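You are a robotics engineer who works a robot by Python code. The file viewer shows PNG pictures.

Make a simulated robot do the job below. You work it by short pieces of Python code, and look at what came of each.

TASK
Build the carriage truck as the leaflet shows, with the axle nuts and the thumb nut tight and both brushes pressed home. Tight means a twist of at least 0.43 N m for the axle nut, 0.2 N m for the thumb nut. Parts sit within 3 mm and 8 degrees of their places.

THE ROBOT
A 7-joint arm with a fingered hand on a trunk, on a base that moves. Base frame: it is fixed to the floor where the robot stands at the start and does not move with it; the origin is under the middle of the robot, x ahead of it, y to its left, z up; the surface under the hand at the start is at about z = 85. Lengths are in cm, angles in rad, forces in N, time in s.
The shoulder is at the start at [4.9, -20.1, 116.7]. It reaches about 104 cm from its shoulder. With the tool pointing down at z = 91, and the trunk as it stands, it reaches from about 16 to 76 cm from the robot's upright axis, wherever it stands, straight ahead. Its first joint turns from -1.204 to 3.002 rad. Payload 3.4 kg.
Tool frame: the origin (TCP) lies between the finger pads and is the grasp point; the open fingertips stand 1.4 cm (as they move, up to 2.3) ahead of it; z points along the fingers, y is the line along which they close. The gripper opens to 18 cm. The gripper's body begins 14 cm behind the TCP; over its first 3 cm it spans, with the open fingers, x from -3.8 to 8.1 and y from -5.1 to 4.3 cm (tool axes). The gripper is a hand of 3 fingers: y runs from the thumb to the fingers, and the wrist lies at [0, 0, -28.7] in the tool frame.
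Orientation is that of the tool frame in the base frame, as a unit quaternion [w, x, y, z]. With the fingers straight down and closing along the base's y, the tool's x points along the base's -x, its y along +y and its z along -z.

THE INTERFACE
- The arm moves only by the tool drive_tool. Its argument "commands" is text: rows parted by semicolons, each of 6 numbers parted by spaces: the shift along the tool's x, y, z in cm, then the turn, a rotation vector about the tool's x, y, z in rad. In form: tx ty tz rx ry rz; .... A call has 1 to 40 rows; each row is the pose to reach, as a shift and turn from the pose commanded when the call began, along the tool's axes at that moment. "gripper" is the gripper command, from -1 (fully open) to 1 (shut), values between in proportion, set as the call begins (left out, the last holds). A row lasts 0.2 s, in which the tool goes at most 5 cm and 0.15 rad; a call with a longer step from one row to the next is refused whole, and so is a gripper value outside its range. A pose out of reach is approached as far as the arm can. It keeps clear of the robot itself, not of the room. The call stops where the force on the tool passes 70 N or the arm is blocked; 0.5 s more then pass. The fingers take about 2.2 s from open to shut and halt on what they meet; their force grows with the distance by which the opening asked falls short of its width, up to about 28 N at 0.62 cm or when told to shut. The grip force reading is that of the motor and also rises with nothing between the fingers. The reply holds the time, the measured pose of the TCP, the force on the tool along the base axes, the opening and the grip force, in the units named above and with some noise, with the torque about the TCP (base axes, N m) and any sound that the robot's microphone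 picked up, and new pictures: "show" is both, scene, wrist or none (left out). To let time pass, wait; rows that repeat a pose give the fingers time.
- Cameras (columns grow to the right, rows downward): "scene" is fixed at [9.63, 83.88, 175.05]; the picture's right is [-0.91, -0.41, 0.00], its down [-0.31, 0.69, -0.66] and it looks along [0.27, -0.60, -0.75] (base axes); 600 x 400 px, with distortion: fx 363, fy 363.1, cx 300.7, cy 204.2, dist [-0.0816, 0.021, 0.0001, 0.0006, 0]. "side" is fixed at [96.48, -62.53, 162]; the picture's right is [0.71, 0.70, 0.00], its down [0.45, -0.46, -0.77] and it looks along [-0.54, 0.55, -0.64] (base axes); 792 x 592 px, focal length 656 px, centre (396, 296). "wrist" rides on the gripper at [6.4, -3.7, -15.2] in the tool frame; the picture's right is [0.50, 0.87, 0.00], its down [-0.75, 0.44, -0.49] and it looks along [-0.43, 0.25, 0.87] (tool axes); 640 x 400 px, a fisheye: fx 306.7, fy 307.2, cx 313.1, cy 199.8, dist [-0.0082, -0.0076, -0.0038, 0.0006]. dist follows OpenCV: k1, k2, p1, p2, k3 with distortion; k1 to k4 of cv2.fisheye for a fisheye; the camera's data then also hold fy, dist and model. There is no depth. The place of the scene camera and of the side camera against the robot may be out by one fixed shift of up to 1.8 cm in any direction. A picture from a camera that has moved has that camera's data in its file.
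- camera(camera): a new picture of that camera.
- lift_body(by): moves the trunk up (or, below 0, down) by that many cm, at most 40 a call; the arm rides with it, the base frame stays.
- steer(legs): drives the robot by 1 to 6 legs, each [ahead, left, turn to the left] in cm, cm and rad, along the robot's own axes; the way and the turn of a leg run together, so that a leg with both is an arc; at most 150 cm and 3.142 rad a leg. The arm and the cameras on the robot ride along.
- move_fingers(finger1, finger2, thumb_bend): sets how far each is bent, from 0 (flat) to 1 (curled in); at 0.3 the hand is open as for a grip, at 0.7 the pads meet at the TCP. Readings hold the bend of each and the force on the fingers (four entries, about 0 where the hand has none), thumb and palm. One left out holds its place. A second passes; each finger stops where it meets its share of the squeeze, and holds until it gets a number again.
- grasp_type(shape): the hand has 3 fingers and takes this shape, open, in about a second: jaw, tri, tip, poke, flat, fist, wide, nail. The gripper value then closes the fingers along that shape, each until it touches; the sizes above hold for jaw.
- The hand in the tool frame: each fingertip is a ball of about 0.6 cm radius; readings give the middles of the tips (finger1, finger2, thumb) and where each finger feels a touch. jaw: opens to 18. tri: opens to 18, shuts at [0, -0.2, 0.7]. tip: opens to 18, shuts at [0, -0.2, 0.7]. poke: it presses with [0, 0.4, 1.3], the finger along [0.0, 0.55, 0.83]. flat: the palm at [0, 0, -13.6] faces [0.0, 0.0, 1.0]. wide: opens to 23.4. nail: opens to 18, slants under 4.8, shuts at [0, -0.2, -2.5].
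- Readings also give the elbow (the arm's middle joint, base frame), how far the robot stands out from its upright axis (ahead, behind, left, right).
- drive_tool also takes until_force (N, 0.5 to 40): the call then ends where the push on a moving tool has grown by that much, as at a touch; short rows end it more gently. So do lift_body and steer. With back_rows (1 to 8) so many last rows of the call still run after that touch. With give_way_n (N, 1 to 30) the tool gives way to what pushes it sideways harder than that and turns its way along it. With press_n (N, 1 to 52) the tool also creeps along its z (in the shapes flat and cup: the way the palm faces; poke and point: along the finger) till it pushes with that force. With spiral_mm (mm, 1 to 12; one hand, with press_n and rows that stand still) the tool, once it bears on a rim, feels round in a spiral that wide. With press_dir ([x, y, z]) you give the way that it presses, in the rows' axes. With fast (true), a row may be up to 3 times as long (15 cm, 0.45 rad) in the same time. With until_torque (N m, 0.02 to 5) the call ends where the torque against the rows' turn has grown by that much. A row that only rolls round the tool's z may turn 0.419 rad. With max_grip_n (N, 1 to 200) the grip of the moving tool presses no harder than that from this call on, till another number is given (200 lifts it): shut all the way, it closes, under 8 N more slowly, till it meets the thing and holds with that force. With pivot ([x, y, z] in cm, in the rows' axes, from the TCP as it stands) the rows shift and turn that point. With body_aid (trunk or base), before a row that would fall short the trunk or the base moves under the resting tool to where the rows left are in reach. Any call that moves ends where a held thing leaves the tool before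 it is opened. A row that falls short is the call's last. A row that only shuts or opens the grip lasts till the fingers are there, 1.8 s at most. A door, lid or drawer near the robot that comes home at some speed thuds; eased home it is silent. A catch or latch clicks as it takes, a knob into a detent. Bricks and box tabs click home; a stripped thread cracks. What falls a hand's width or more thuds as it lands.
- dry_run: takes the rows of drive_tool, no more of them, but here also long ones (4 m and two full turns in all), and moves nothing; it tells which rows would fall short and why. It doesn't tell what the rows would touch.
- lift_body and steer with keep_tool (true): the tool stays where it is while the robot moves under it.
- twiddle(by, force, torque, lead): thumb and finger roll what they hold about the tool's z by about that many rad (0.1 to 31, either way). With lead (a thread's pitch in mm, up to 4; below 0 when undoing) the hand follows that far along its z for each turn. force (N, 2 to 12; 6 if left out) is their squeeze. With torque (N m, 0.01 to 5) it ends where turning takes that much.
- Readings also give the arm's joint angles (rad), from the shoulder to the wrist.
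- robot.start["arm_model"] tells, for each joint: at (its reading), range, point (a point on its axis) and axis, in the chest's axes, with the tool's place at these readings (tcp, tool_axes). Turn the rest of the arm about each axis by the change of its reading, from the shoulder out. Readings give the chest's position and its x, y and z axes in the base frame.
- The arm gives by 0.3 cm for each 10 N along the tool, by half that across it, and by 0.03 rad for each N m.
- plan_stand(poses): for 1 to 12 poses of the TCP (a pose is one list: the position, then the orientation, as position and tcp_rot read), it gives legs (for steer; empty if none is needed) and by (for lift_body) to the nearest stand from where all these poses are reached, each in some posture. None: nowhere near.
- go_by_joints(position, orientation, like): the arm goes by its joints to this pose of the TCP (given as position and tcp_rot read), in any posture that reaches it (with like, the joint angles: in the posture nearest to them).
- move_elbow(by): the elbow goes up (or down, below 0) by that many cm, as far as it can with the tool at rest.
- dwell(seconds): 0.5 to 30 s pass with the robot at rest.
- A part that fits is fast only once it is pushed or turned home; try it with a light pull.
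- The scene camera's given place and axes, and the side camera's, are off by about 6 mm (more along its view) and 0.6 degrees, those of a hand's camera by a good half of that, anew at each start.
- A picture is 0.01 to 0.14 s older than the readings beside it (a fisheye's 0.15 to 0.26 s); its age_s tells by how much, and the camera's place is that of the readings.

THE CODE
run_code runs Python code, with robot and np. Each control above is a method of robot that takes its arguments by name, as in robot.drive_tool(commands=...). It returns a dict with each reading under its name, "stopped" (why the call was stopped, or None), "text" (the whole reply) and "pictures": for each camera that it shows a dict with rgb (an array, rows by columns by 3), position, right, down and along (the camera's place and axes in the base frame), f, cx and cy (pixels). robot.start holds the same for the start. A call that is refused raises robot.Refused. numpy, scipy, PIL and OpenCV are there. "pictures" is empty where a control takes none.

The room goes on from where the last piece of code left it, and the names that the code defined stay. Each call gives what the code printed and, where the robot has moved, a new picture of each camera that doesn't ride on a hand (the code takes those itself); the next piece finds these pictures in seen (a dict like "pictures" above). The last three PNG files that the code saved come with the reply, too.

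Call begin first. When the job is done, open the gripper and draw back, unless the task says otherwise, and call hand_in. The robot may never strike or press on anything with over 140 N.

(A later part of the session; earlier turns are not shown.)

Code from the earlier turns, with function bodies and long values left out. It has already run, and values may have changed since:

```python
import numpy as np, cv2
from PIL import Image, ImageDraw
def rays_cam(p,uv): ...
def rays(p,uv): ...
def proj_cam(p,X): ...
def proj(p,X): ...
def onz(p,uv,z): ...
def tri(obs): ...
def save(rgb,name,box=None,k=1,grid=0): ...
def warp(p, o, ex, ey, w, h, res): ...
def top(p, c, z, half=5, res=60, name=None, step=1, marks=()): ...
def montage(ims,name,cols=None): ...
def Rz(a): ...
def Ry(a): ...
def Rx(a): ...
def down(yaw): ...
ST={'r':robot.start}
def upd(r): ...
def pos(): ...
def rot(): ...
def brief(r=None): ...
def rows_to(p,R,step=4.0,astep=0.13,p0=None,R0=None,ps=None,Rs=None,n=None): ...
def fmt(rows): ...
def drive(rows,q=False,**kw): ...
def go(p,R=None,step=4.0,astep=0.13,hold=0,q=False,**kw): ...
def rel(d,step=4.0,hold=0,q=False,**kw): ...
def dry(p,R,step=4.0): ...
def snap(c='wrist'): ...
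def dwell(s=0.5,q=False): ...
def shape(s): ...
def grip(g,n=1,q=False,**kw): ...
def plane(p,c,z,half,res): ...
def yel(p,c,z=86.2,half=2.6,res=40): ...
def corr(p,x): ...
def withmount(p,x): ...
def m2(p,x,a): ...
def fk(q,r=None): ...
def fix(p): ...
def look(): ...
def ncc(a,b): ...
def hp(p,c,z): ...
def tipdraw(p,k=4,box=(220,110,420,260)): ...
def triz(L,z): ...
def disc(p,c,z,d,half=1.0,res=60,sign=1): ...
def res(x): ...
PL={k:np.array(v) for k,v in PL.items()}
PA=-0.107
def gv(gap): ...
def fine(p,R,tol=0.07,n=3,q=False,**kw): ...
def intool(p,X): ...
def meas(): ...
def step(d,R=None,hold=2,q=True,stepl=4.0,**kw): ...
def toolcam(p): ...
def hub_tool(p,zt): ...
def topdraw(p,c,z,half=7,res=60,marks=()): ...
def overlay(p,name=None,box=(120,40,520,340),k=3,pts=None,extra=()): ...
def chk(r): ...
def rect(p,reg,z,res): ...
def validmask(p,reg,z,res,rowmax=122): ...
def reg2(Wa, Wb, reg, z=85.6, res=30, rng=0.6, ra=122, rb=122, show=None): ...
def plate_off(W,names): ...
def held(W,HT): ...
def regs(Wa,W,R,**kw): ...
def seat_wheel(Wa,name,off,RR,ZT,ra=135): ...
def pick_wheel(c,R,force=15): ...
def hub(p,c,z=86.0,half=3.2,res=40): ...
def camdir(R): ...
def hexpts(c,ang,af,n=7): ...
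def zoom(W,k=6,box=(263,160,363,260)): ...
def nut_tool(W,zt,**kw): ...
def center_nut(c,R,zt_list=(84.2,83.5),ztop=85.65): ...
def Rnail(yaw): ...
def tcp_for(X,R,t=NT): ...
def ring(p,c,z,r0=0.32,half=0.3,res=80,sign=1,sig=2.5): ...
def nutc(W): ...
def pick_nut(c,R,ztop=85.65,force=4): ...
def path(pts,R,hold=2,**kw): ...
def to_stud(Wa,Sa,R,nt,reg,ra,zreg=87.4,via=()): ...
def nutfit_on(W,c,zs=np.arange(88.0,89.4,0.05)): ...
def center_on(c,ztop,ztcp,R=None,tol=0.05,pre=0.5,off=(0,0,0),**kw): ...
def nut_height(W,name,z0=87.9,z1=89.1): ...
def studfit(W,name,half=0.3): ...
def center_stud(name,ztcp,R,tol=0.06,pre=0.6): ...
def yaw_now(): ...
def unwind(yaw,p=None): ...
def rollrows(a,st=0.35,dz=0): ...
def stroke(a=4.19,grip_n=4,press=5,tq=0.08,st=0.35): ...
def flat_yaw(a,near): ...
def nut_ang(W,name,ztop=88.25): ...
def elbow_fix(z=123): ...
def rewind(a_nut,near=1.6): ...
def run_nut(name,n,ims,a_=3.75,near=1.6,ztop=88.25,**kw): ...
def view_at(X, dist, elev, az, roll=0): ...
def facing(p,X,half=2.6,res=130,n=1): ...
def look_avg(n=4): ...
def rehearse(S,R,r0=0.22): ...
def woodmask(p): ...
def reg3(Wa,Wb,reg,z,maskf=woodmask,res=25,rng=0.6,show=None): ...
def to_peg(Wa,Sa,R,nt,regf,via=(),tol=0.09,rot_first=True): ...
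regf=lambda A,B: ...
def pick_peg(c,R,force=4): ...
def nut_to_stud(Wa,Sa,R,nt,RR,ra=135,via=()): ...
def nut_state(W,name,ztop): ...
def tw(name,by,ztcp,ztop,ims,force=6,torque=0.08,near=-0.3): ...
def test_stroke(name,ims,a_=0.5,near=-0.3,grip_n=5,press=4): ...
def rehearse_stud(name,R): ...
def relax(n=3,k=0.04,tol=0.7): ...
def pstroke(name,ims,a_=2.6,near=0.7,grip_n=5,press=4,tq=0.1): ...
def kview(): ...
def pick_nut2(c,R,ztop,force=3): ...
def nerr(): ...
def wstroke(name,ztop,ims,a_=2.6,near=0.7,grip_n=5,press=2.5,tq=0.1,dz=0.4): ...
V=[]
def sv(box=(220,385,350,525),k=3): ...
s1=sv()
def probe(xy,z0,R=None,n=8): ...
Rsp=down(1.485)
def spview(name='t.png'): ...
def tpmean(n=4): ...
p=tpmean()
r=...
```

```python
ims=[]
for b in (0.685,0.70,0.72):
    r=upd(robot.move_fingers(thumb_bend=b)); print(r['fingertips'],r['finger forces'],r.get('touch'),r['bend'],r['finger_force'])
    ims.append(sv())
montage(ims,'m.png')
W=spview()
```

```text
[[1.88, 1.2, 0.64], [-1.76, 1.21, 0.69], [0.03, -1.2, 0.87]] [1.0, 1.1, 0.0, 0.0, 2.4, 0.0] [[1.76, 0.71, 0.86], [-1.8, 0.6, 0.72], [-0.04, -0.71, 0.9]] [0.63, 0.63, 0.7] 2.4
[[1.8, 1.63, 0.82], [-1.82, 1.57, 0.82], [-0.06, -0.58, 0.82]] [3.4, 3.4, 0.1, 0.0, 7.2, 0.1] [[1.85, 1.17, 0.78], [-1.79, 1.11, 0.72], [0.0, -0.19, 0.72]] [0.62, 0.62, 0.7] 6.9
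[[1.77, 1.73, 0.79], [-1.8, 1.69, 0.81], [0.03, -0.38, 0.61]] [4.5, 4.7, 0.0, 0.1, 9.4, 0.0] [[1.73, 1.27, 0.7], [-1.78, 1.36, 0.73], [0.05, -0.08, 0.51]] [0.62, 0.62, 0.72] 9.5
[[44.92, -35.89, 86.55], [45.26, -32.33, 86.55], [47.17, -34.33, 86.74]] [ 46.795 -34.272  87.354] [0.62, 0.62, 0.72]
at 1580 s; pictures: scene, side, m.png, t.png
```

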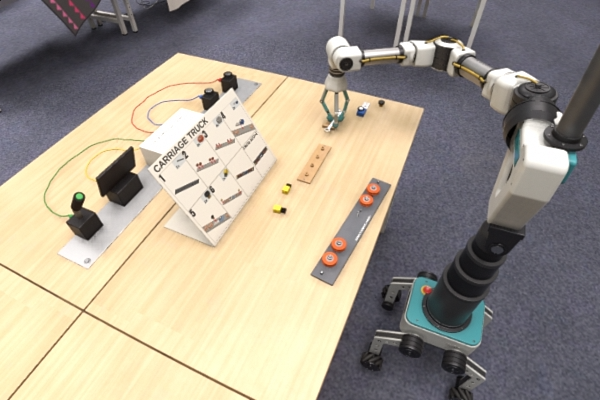

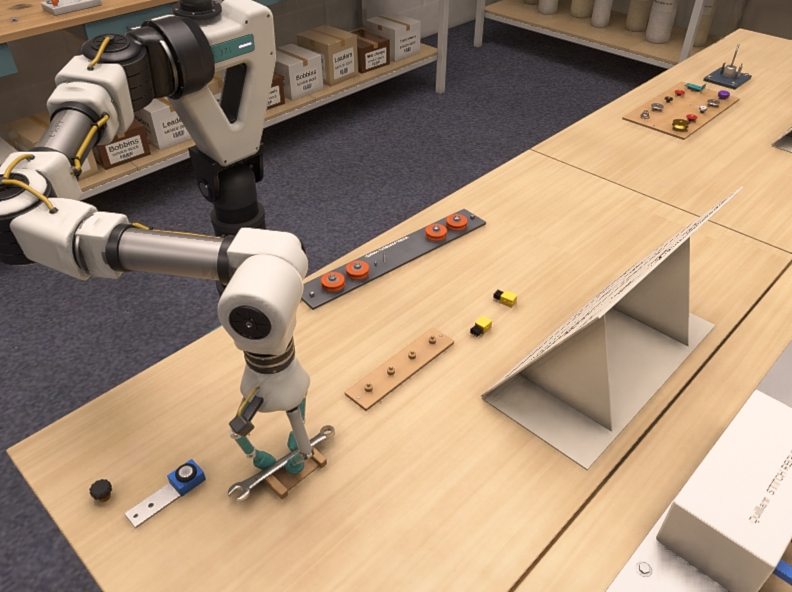

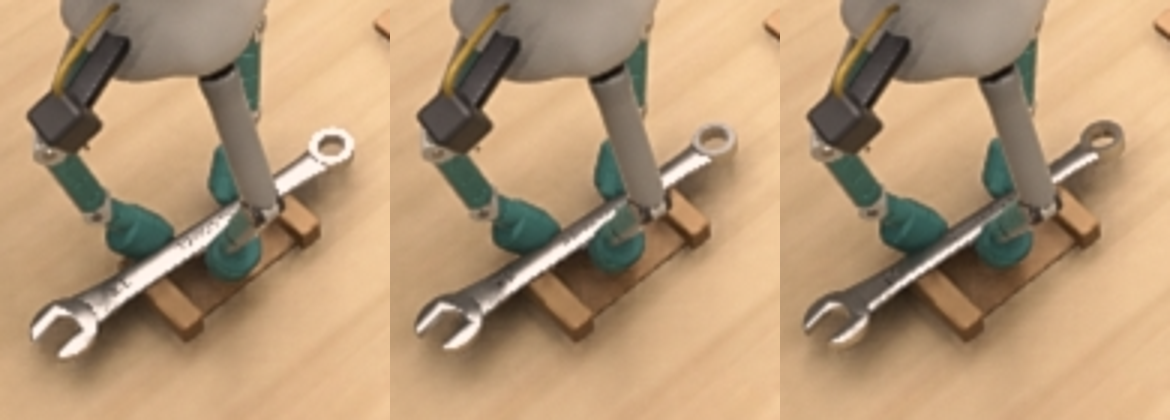

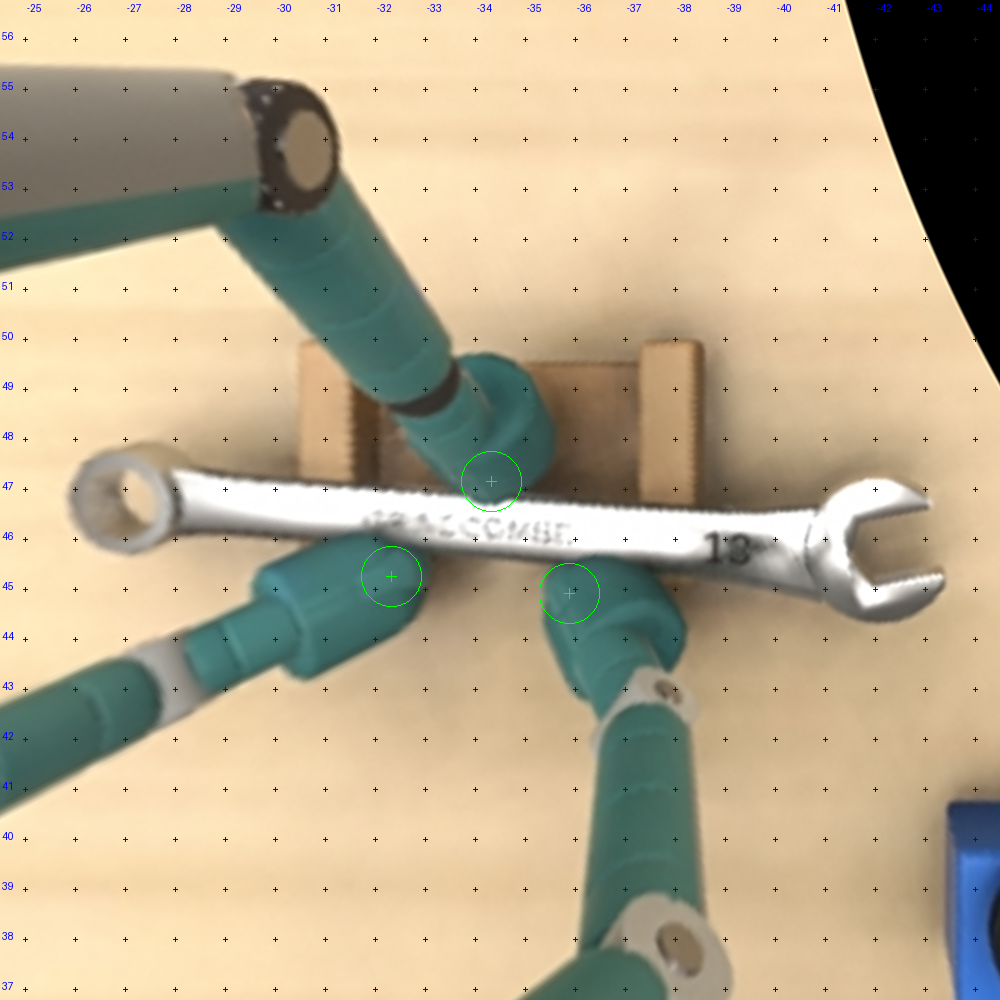

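```python
ref=ims[0]
r=step([0,0,0.5],stepl=0.1,until_force=2.5,q=False); print(r.get('touch'))
r=step([0.7,0,0],stepl=0.2)
def avgtips(n=6):
    T=[];C=[];F=[]
    for i in range(n):
        r=dwell(0.5,q=True); T.append(r['fingertips']); F.append(r['finger forces'])
        if r.get('touch') and all(t is not None for t in r['touch']): C.append(r['touch'])
    print('tips',np.mean(T,0).round(2).tolist(),'touch',np.mean(C,0).round(2).tolist() if C else None,np.mean(F,0).round(1))
avgtips()
R0=rot(); p0=pos(); piv=np.array([0,0.65,0.7]); X0=p0+R0@piv
ims2=[ref,s1]
for a in (0,-0.05,-0.10,-0.15,-0.20,-0.25):
    R=R0@Rx(a); go(X0-R@piv,R,hold=1,q=True,until_force=3); ims2.append(sv())
montage(ims2,'m.png',4)
```

```text
t 1581.3 p [46.82, -34.21, 87.85] z [ 0.     0.006 -1.   ] yaw 1.487 F [-1.1, -0.5, 0.3] T [0.01, -0.01, 0.02] gap 1.34 gf 8.9 ff [4.7, 4.7, 0.0, 0.1, 9.3, 0.0] stop None
[[1.83, 1.29, 0.69], [-1.8, 1.3, 0.68], [-0.01, -0.05, 0.62]]
tips [[1.68, 1.76, 0.77], [-1.83, 1.8, 0.77], [-0.04, -0.46, 0.51]] touch [[1.78, 1.3, 0.7], [-1.84, 1.28, 0.65], [-0.04, 0.01, 0.62]] [4.8 4.7 0.  0.  9.3 0. ]
at 1591 s; pictures: scene, side, m.png
```

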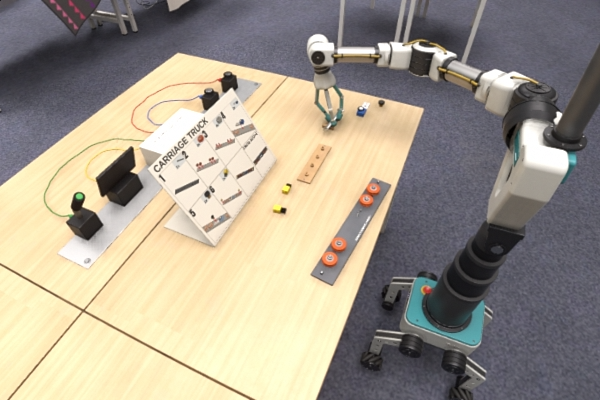

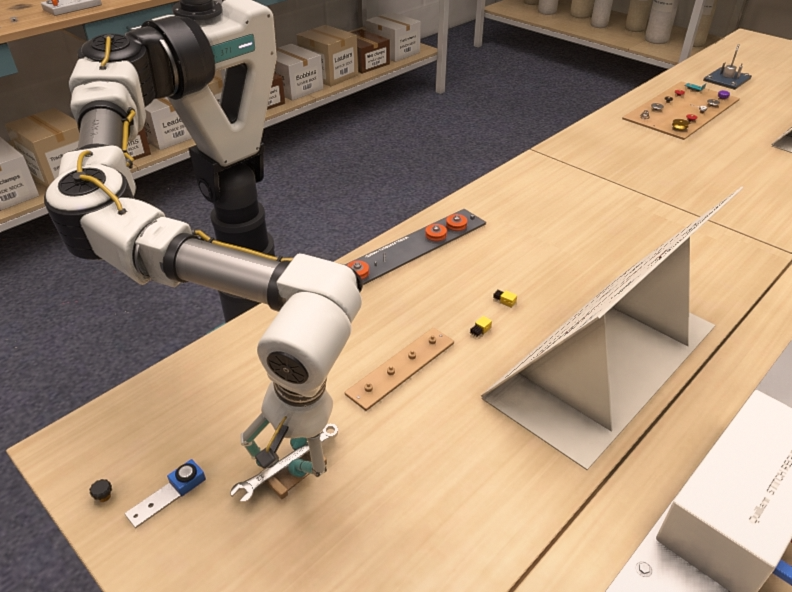

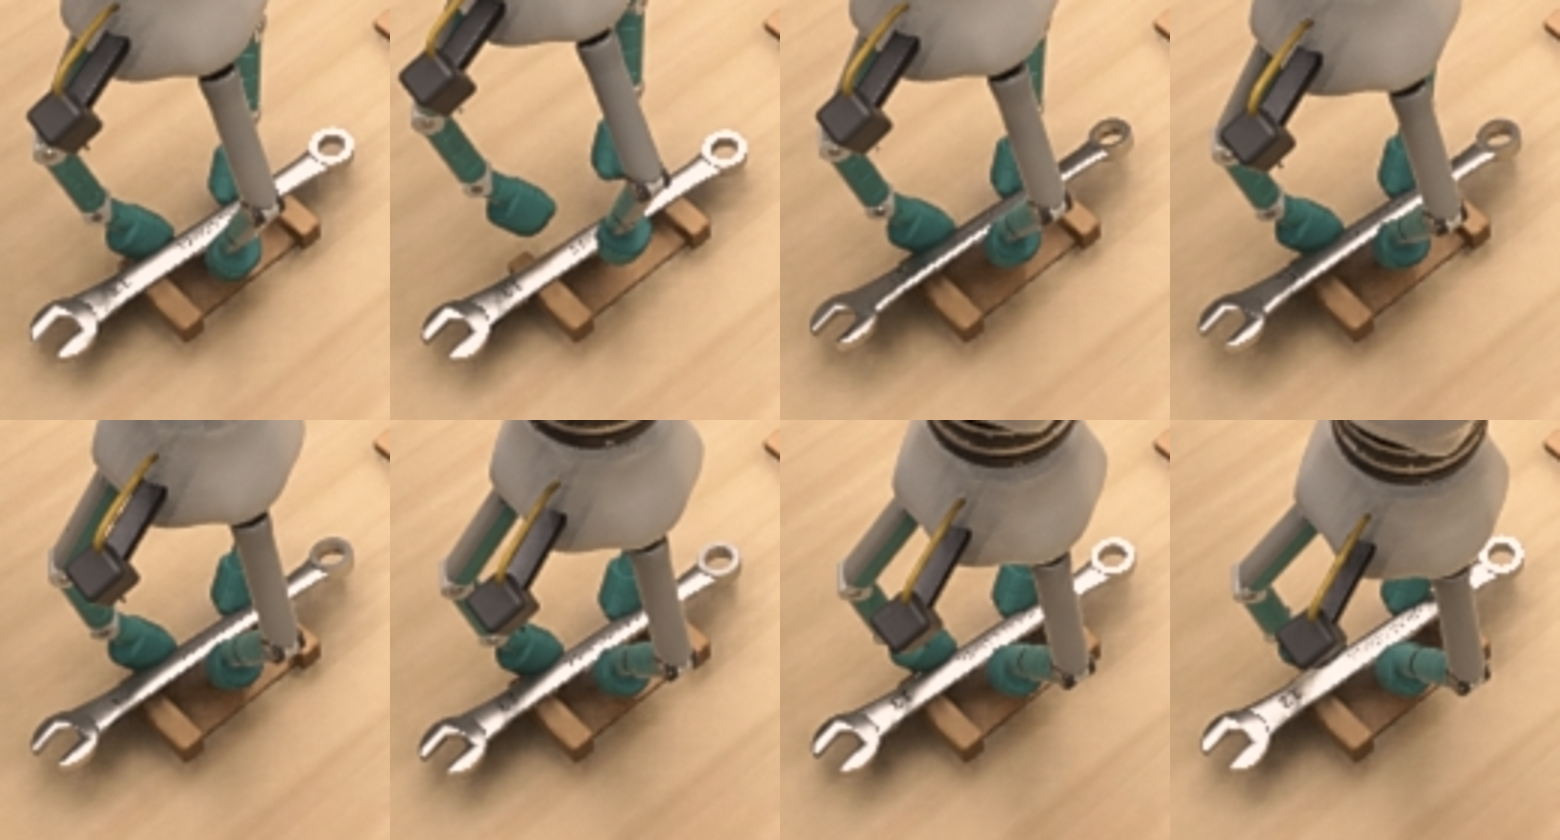

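```python
ALP=-0.18
def Rspan(yaw): return down(yaw)@Rx(ALP)
R=Rspan(1.487); go(X0-R@piv+[0,0,1.5],R,hold=2,q=True,step=0.5)
avgtips(3)
Wj=look_avg(6)
piv=np.array([0,0.65,0.66]); Xp=Wj['TP']+Wj['TR']@piv; print(Xp,Wj['TR'].round(3))
ztop=Xp[2]+0.27
cj=Xp+Wj['TR']@np.array([7.8,0,0])
top(Wj,cj,ztop,half=2,res=220,name='t.png',step=0.5)
top(V[3],[46.7,-42],86.95,half=2,res=220,name='t2.png',step=0.5)
print(cj)
top(Wj,Xp,ztop,half=10,res=50,name='t3.png')
```

```text
tips [[1.68, 1.76, 0.77], [-1.83, 1.8, 0.77], [-0.04, -0.46, 0.51]] touch [[1.8, 1.31, 0.71], [-1.76, 1.33, 0.75], [-0.03, 0.0, 0.58]] [4.7 4.7 0.  0.  9.3 0.1]
[ 46.878 -34.021  88.662] [[-0.082 -0.981 -0.175]
 [-0.997  0.08   0.023]
 [-0.008  0.176 -0.984]]
[ 46.236 -41.795  88.598]
at 1594 s; pictures: scene, side, t.png, t2.png, t3.png
```

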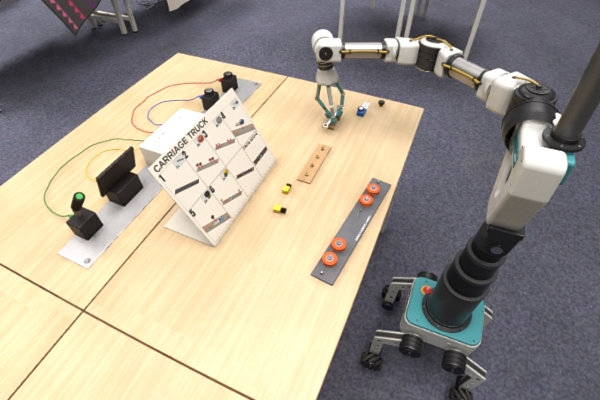

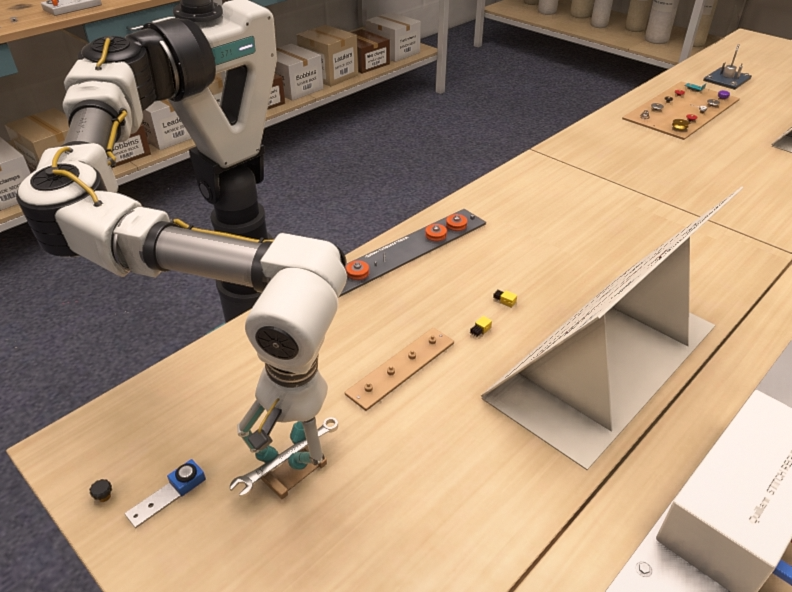

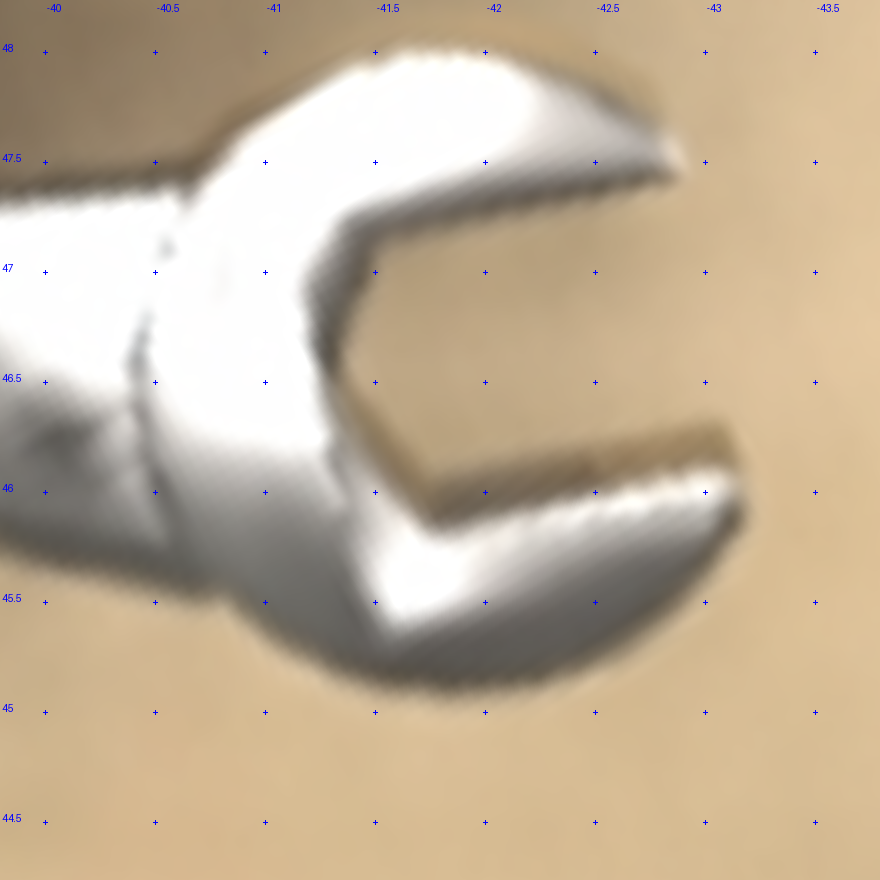

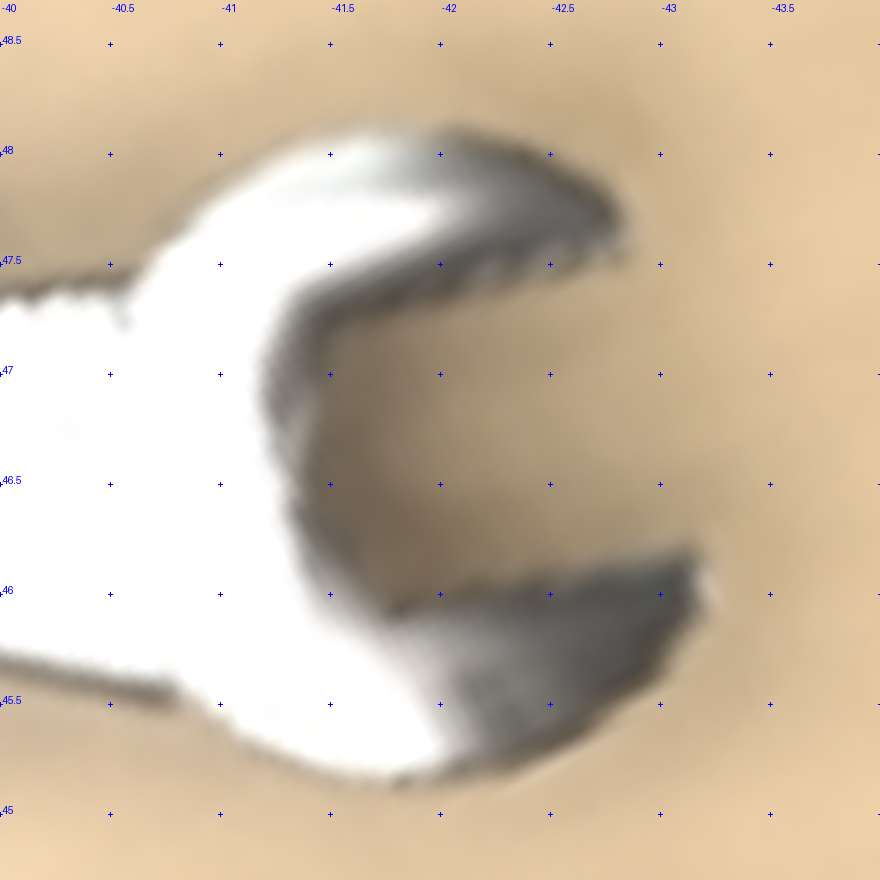

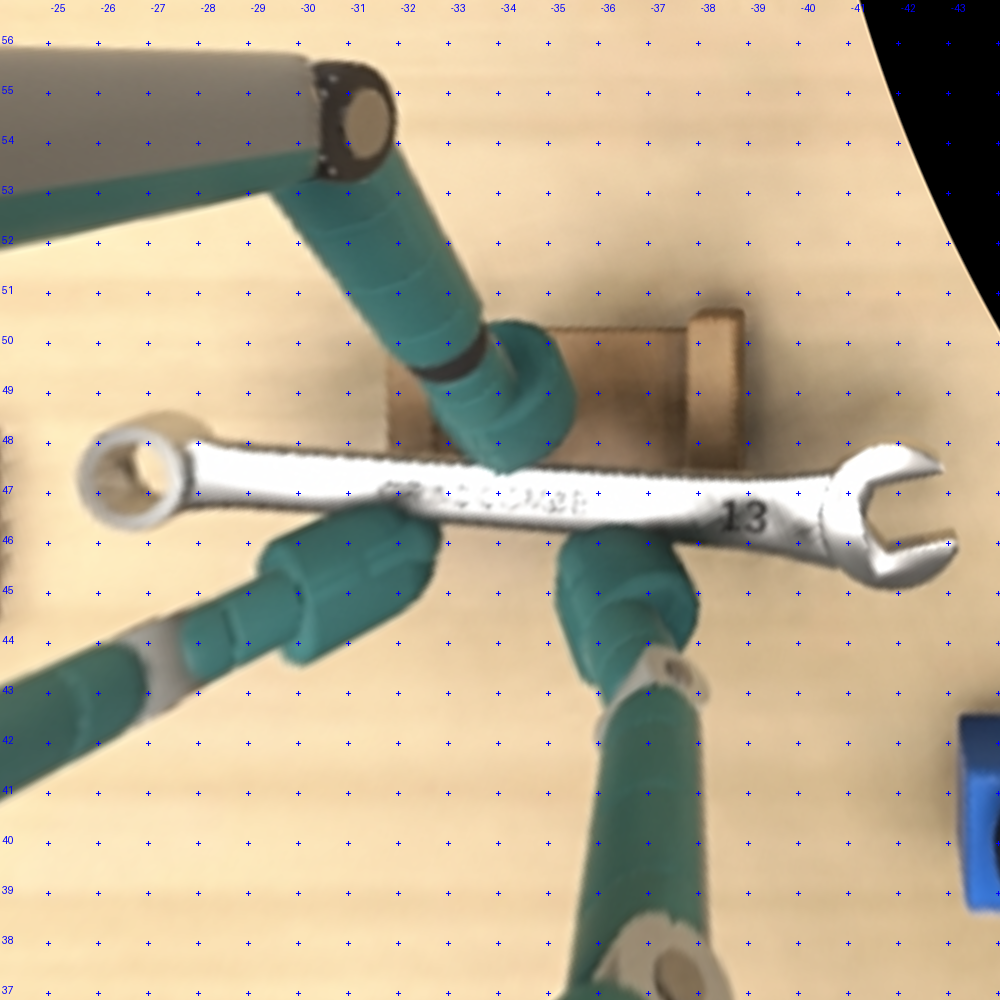

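```python
def px2b(u,v): return np.array([cj[0]+2-v/220,cj[1]+2-u/220,ztop])
JT=intool(Wj,px2b(503,366)-[0,0,0.25]); print(JT)
JOUT=np.array([intool(Wj,px2b(*q)) for q in [(680,178),(375,245),(335,375),(432,530),(730,468),(740,520),(600,660),(450,695),(300,650),(225,600),(190,190),(300,90),(440,50),(600,90),(680,178)]])
JA=np.radians(16.8)
def jawp(W): return W['TP']+W['TR']@JT
def jaw_tcp(X,yaw): return np.array(X,float)-Rspan(yaw)@JT
def jdir(yaw): return np.array([np.cos(np.pi+yaw+JA),np.sin(np.pi+yaw+JA),0])
def jaw_yaw(a,near): y=a+np.pi/6-np.pi-JA; return y+np.round((near-y)/(np.pi/3))*np.pi/3
from PIL import ImageDraw
def jview(W,c,z=88.2,half=2.6,res=110,hexa=None):
    im=Image.fromarray(plane(W,c,z,half,res)); d=ImageDraw.Draw(im)
    P=np.array([onz(W,proj(W,W['TP']+W['TR']@q)[0],z) for q in JOUT]).reshape(-1,3)
    f=lambda X:((c[1]+half-X[1])*res,(c[0]+half-X[0])*res)
    for X in P: u,v=f(X); d.ellipse([u-2,v-2,u+2,v+2],fill=(0,0,255))
    if hexa is not None:
        X,a=hexa
        for k in range(6):
            u,v=f(X+0.75*np.array([np.cos(a+np.pi/6+k*np.pi/3),np.sin(a+np.pi/6+k*np.pi/3),0])); d.ellipse([u-2,v-2,u+2,v+2],fill=(255,0,0))
    return im
step([0,0,5],stepl=1.5)
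yw=jaw_yaw(np.radians(14),0.5); print(yw)
X=PL['S2']-2.2*jdir(yw); X[2]=89.6
pt=jaw_tcp(X,yw); print(pt)
go([pt[0]+5,pt[1]-10,95],Rspan(yw),step=3,q=True); go([pt[0],pt[1],94],Rspan(yw),step=3,q=True); elbow_fix(124)
go(pt,Rspan(yw),step=1,hold=2,until_force=3); print(ST['r']['joint angles'],ST['r']['elbow']); avgtips(2)
W=look_avg(4); save(W['rgb'],'w.png',k=2)
c,z,a,Xn=nut_state(W,'S2',88.3); print(c,z,np.degrees(a),Xn,jawp(W))
jview(W,PL['S2'],hexa=(Xn,a),half=3.5).save('t.png')
```

```text
[8.057 0.312 0.512]
0.47472955654245785
[30.679  7.057 90.047]
t 1602.8 p [30.66, 6.97, 89.93] z [-0.074  0.16  -0.984] yaw 0.478 F [-0.5, -0.1, 0.0] T [0.0, 0.0, 0.0] gap 0.7 gf 0.0 ff [0.0, 0.0, 0.0, 0.0, 0.0, 0.0] stop None
[1.669, 0.476, -1.644, 2.0, 1.655, -1.353, -0.532] [21.3, -32.04, 121.15]
tips [[1.8, 1.15, 0.67], [-1.84, 1.12, 0.76], [0.01, -0.2, 0.43]] touch None [0. 0. 0. 0. 0. 0.]
[21.711  2.15  88.7  ] 88.44525088227617 16.0 [21.677  2.217 88.3  ] [23.271  3.655 89.414]
at 1604 s; pictures: scene, side, w.png, t.png
```

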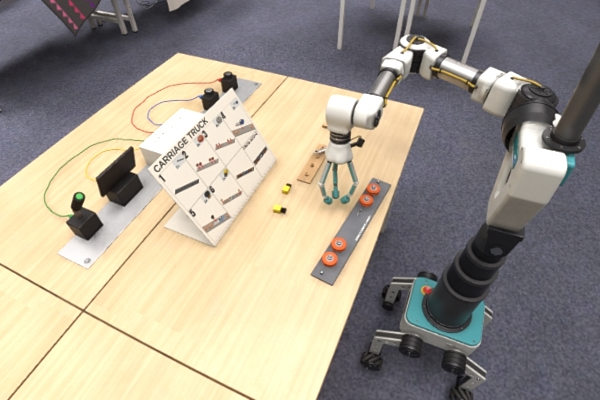

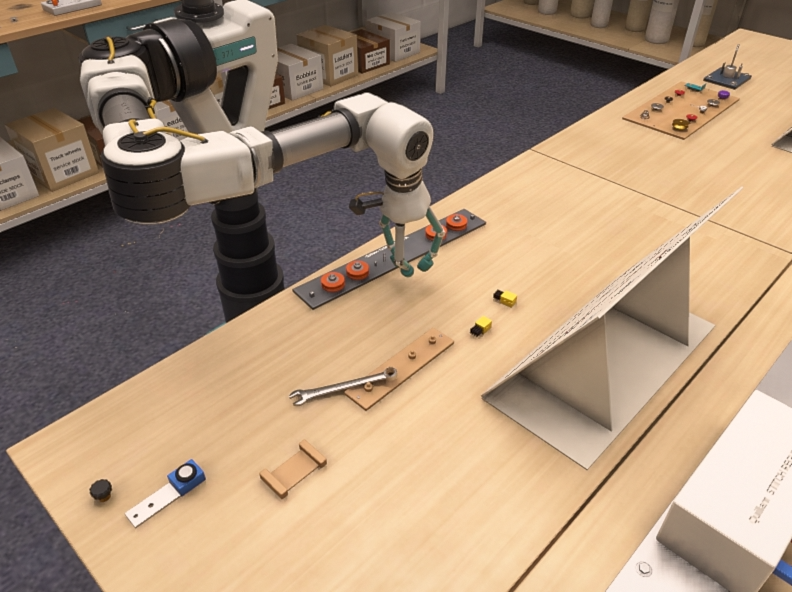

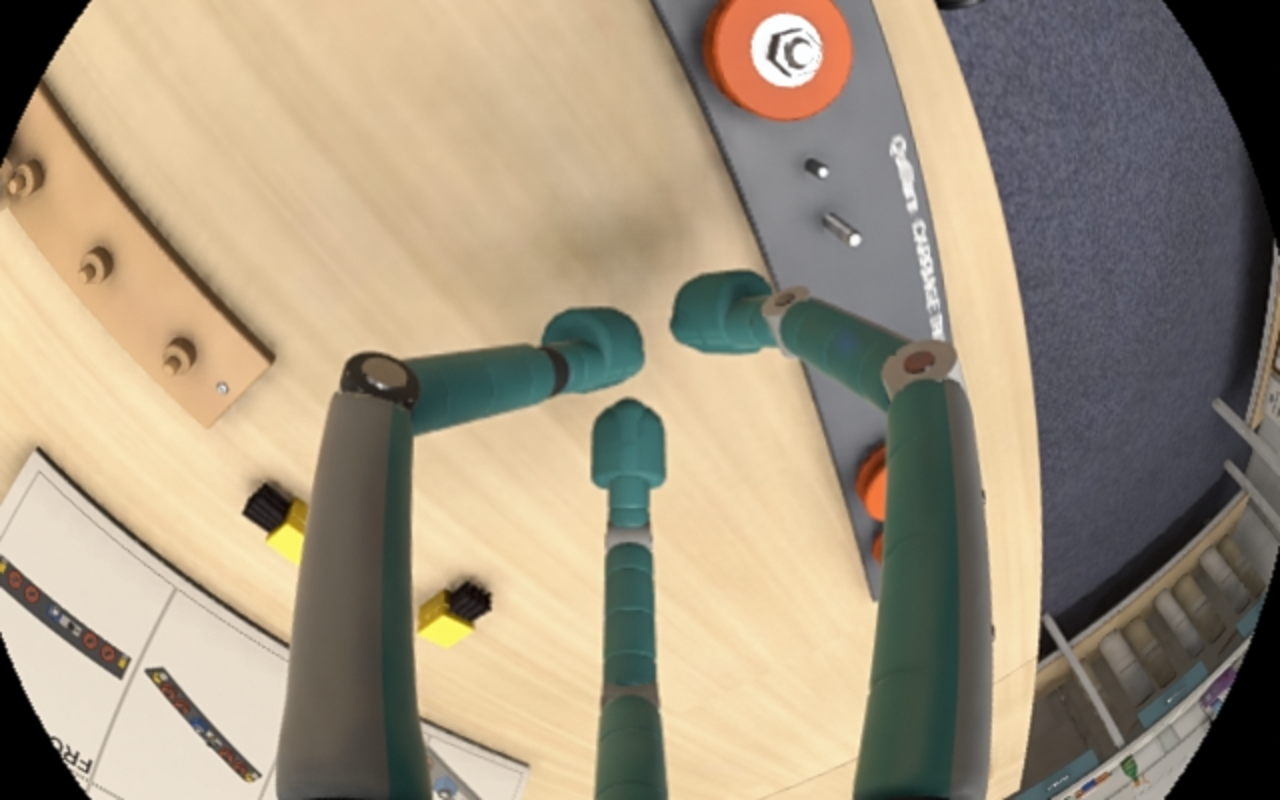

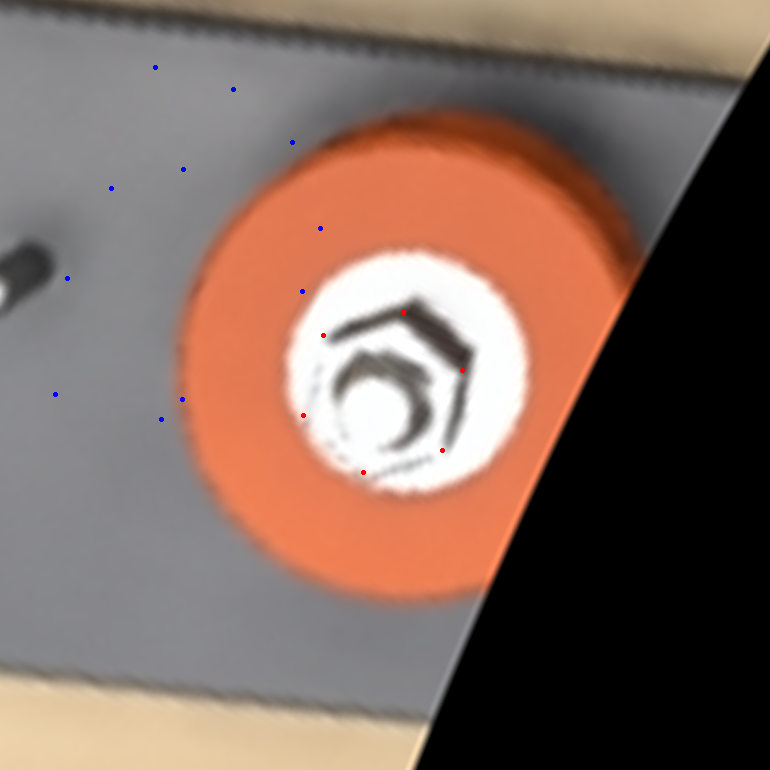

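```python
step([0,0,6]); grip(0.0,q=True)
go([42,-17,96],down(1.0),hold=2,step=3)
Wd=look_avg(4); save(Wd['rgb'],'w.png',k=2)
top(Wd,[41,-18],86.3,half=11,res=45,name='t.png')
s=snap('side'); save(s['rgb'],'s.png',box=(275,335,425,425),k=7)
```

```text
t 1609.3 p [41.67, -17.08, 95.98] z [-0.007  0.005 -1.   ] yaw 1.002 F [0.2, 0.3, 0.5] T [0.03, 0.01, 0.02] gap 8.91 gf 0.0 ff [0.1, 0.0, 0.0, 0.0, 0.0, 0.0] stop None
at 1609 s; pictures: scene, side, w.png, t.png, s.png
```

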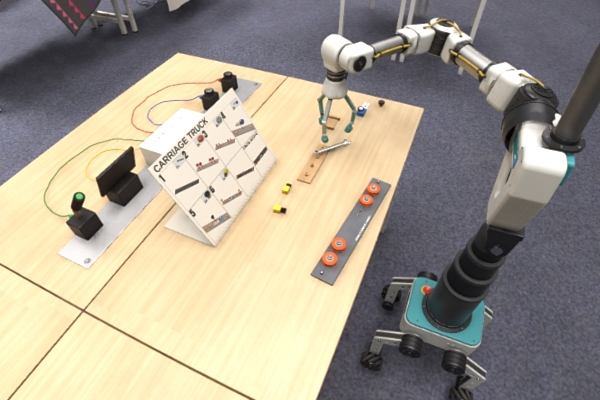

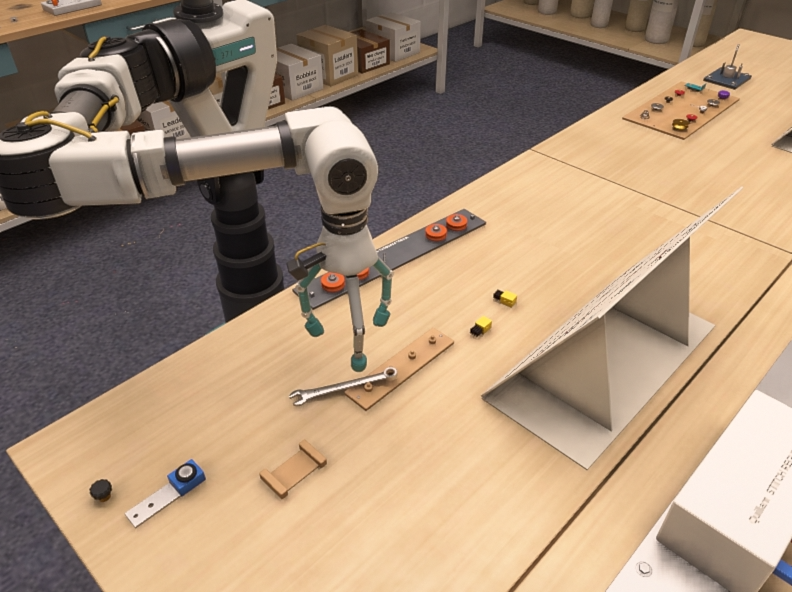

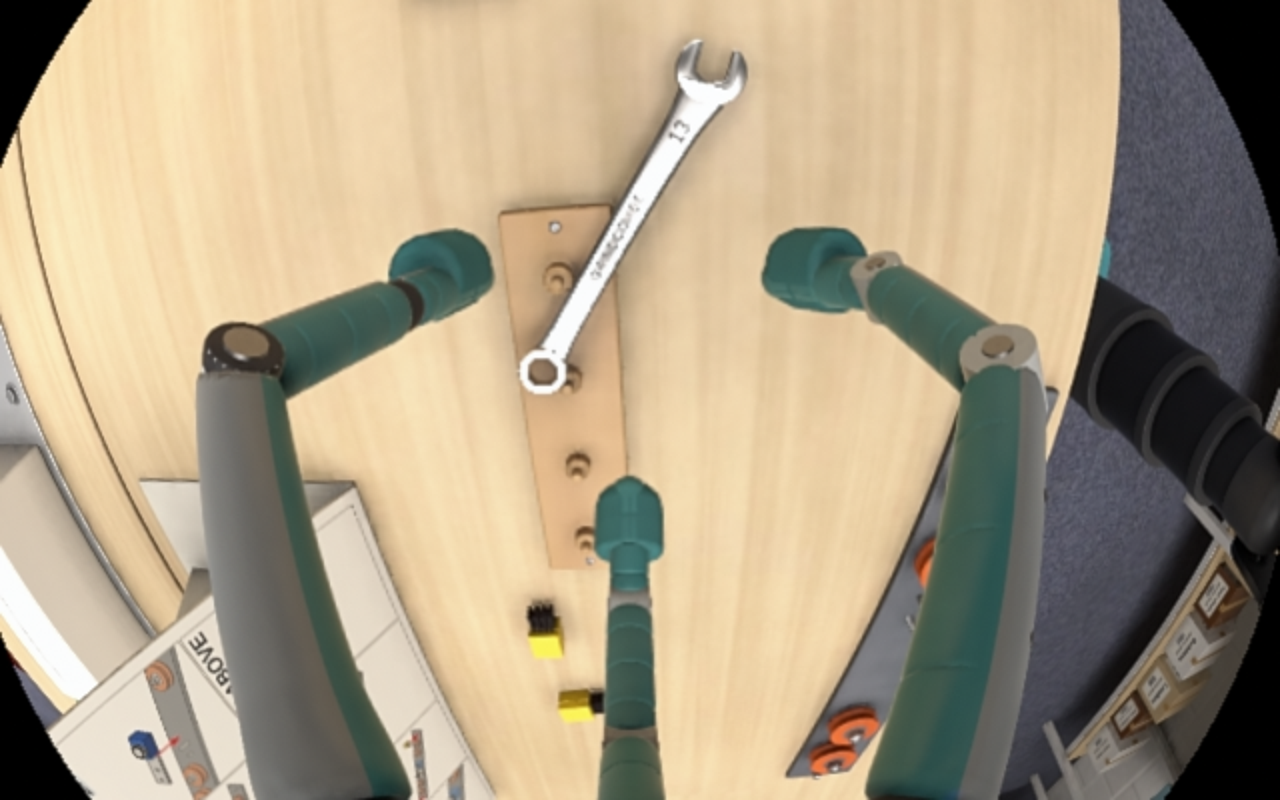

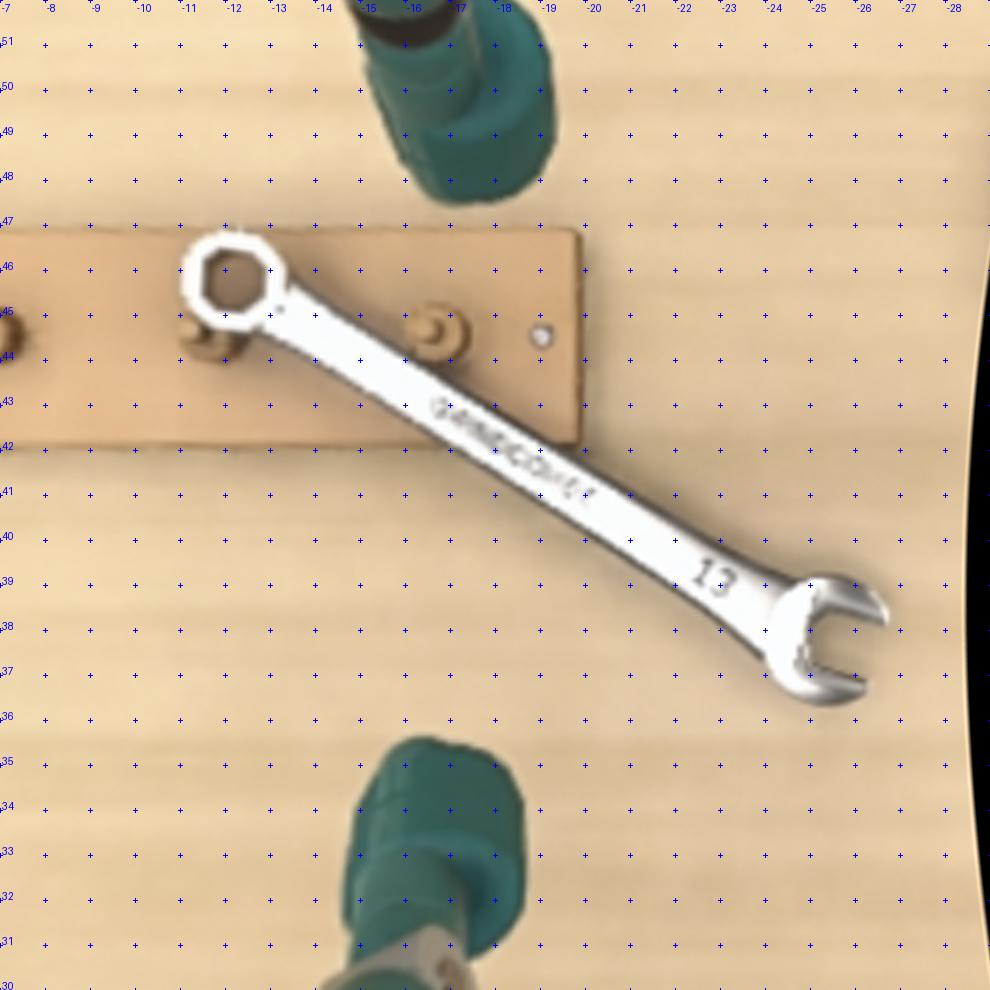

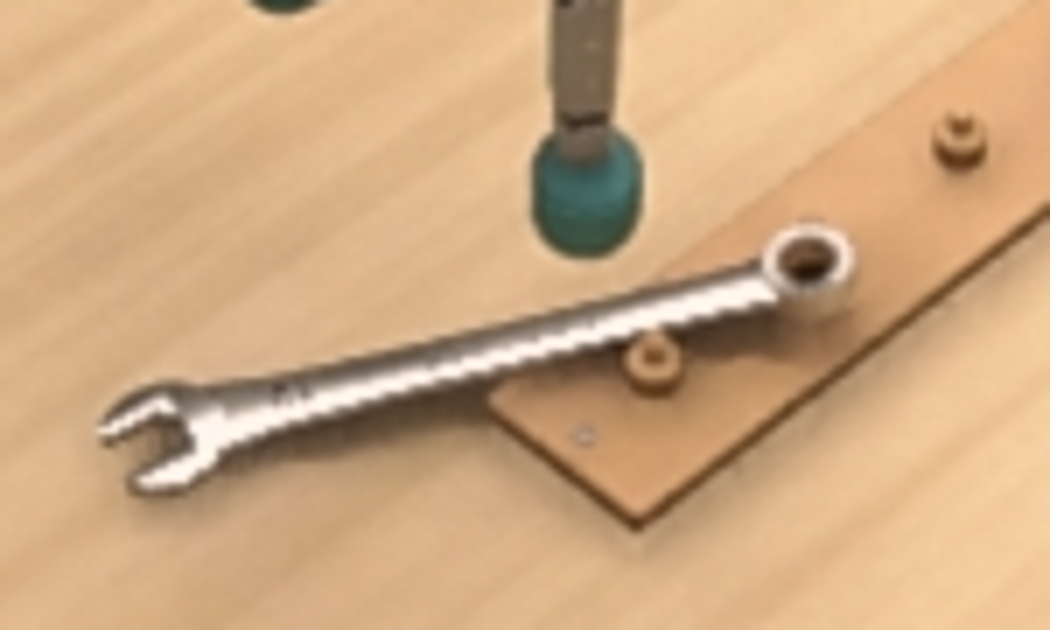

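```python
Rw=down(PA)
go([PL['S3'][0],PL['S3'][1],95],Rw,gripper=gv(6.2),q=True,step=4); elbow_fix(124)
go([PL['S3'][0],PL['S3'][1],90.5],Rw,hold=2,q=True,step=1.5)
W=look(); c,sc=studfit(W,'S3',half=0.4); print(c,sc)
e=c-W['TP']; e[2]=87.65-W['TP'][2]; step(e,stepl=0.5,until_force=2,q=False)
r=drive([np.zeros(6)]*6,gripper=1,max_grip_n=10); print(r.get('touch'))
ax=np.array([-np.sin(PA),np.cos(PA),0])
def plate_px():
    s=snap('side')['rgb'].astype(float).mean(2); return s
def shift2(A,B,box):
    import cv2
    a=A[box[1]:box[3],box[0]:box[2]].astype(np.float32); b=B[box[1]:box[3],box[0]:box[2]].astype(np.float32)
    M=np.eye(2,3,dtype=np.float32)
    try: _,M=cv2.findTransformECC(a,b,M,cv2.MOTION_TRANSLATION,(3,100,1e-5),None,3)
    except Exception as ex: return None
    return M[:,2].round(2)
A0=plate_px(); F0=np.array(dwell(1,q=True)['mean force']); p0=pos(); print(F0)
for i in range(8):
    step(ax*0.12,stepl=0.04,hold=1); F=np.array(dwell(0.6,q=True)['mean force']); sh=shift2(A0,plate_px(),(290,268,372,310))
    print(i,round((pos()-p0)@ax,2),(F-F0).round(2),sh)
    if sh is not None and np.hypot(*sh)>0.7: break
```

```text
[23.89  21.962 88.7  ] 0.20485789514922007
t 1615.0 p [23.9, 22.01, 87.82] z [ 0.004  0.004 -1.   ] yaw -0.108 F [-0.2, 0.0, 0.2] T [0.0, 0.03, 0.02] gap 6.05 gf 0.0 ff [0.1, 0.1, 0.1, 0.0, 0.1, 0.1] stop None
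t 1617.0 p [23.91, 22.01, 87.77] z [ 0.004  0.004 -1.   ] yaw -0.108 F [0.9, -0.2, 0.6] T [0.0, -0.01, -0.02] gap 3.92 gf 7.0 ff [5.4, 6.7, 0.1, 0.0, 6.7, 0.0] stop None
[[1.87, 1.1, 0.77], [-2.08, 1.07, 0.76], [-0.16, -2.07, 0.62]]
[ 0.2   0.32 -0.25]
0 0.21 [-1.09 -2.25  0.13] [ 0.02 -0.01]
1 0.18 [-1.26 -2.93  0.38] [-0.01  0.  ]
2 0.36 [-2.56 -5.27  0.19] [ 0.04 -0.03]
3 0.41 [-1.78 -5.73  0.6 ] [ 0.05 -0.  ]
4 0.44 [-2.18 -6.53  0.21] [ 0.05 -0.  ]
5 0.49 [-2.83 -8.73  0.38] [ 0.04 -0.  ]
6 0.53 [ -3.37 -10.74   2.12] [ 0.07 -0.01]
7 0.56 [ -3.4  -10.41   0.43] [ 0.05 -0.01]
at 1631 s; pictures: scene, side
```

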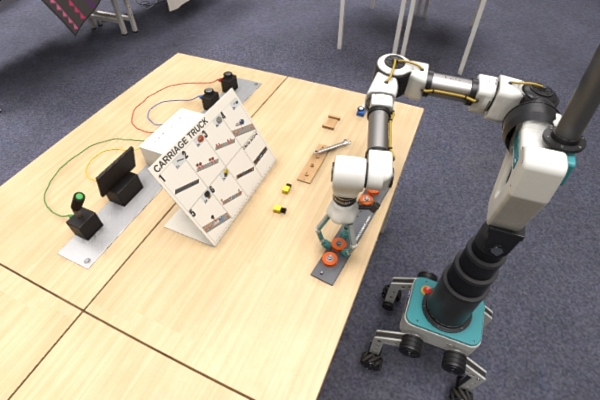

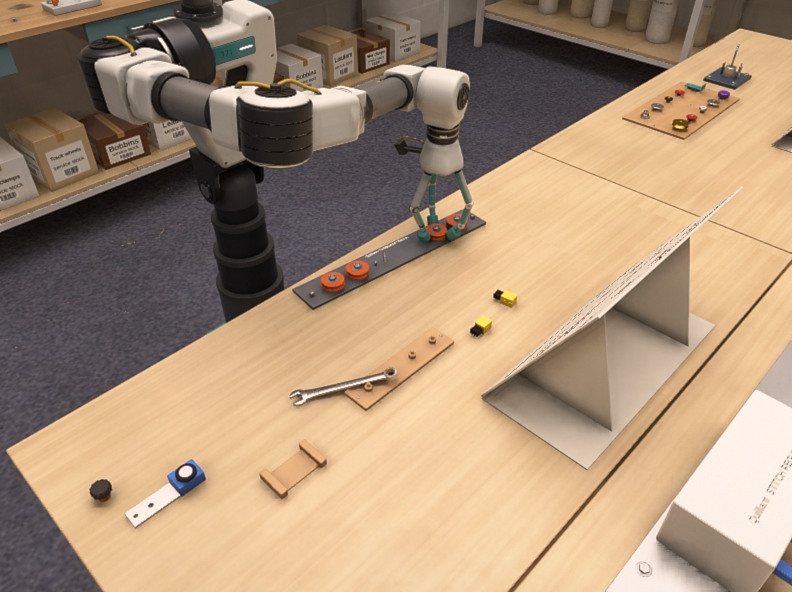

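```python
step(-ax*0.5,stepl=0.1); grip(gv(6.2),q=True); step([0,0,7],stepl=1.5)
go([38,-10,96],down(1.03),gripper=0.0,q=True,step=4)
VD=[]
for p,yw in (([41,-20.3,90.5],1.03),([46,-16,92],1.03),([37,-23,91],-0.6),([37,-18,91],-0.6)):
    go([p[0],p[1],max(p[2],92)],down(yw),q=True); go(p,down(yw),hold=2,q=True,until_force=3); VD.append(look_avg(3))
montage([top(v,[41.5,-19],86.0,half=9,res=45) for v in VD],'m.png',2)
```

```text
at 1648 s; pictures: scene, side, m.png
```

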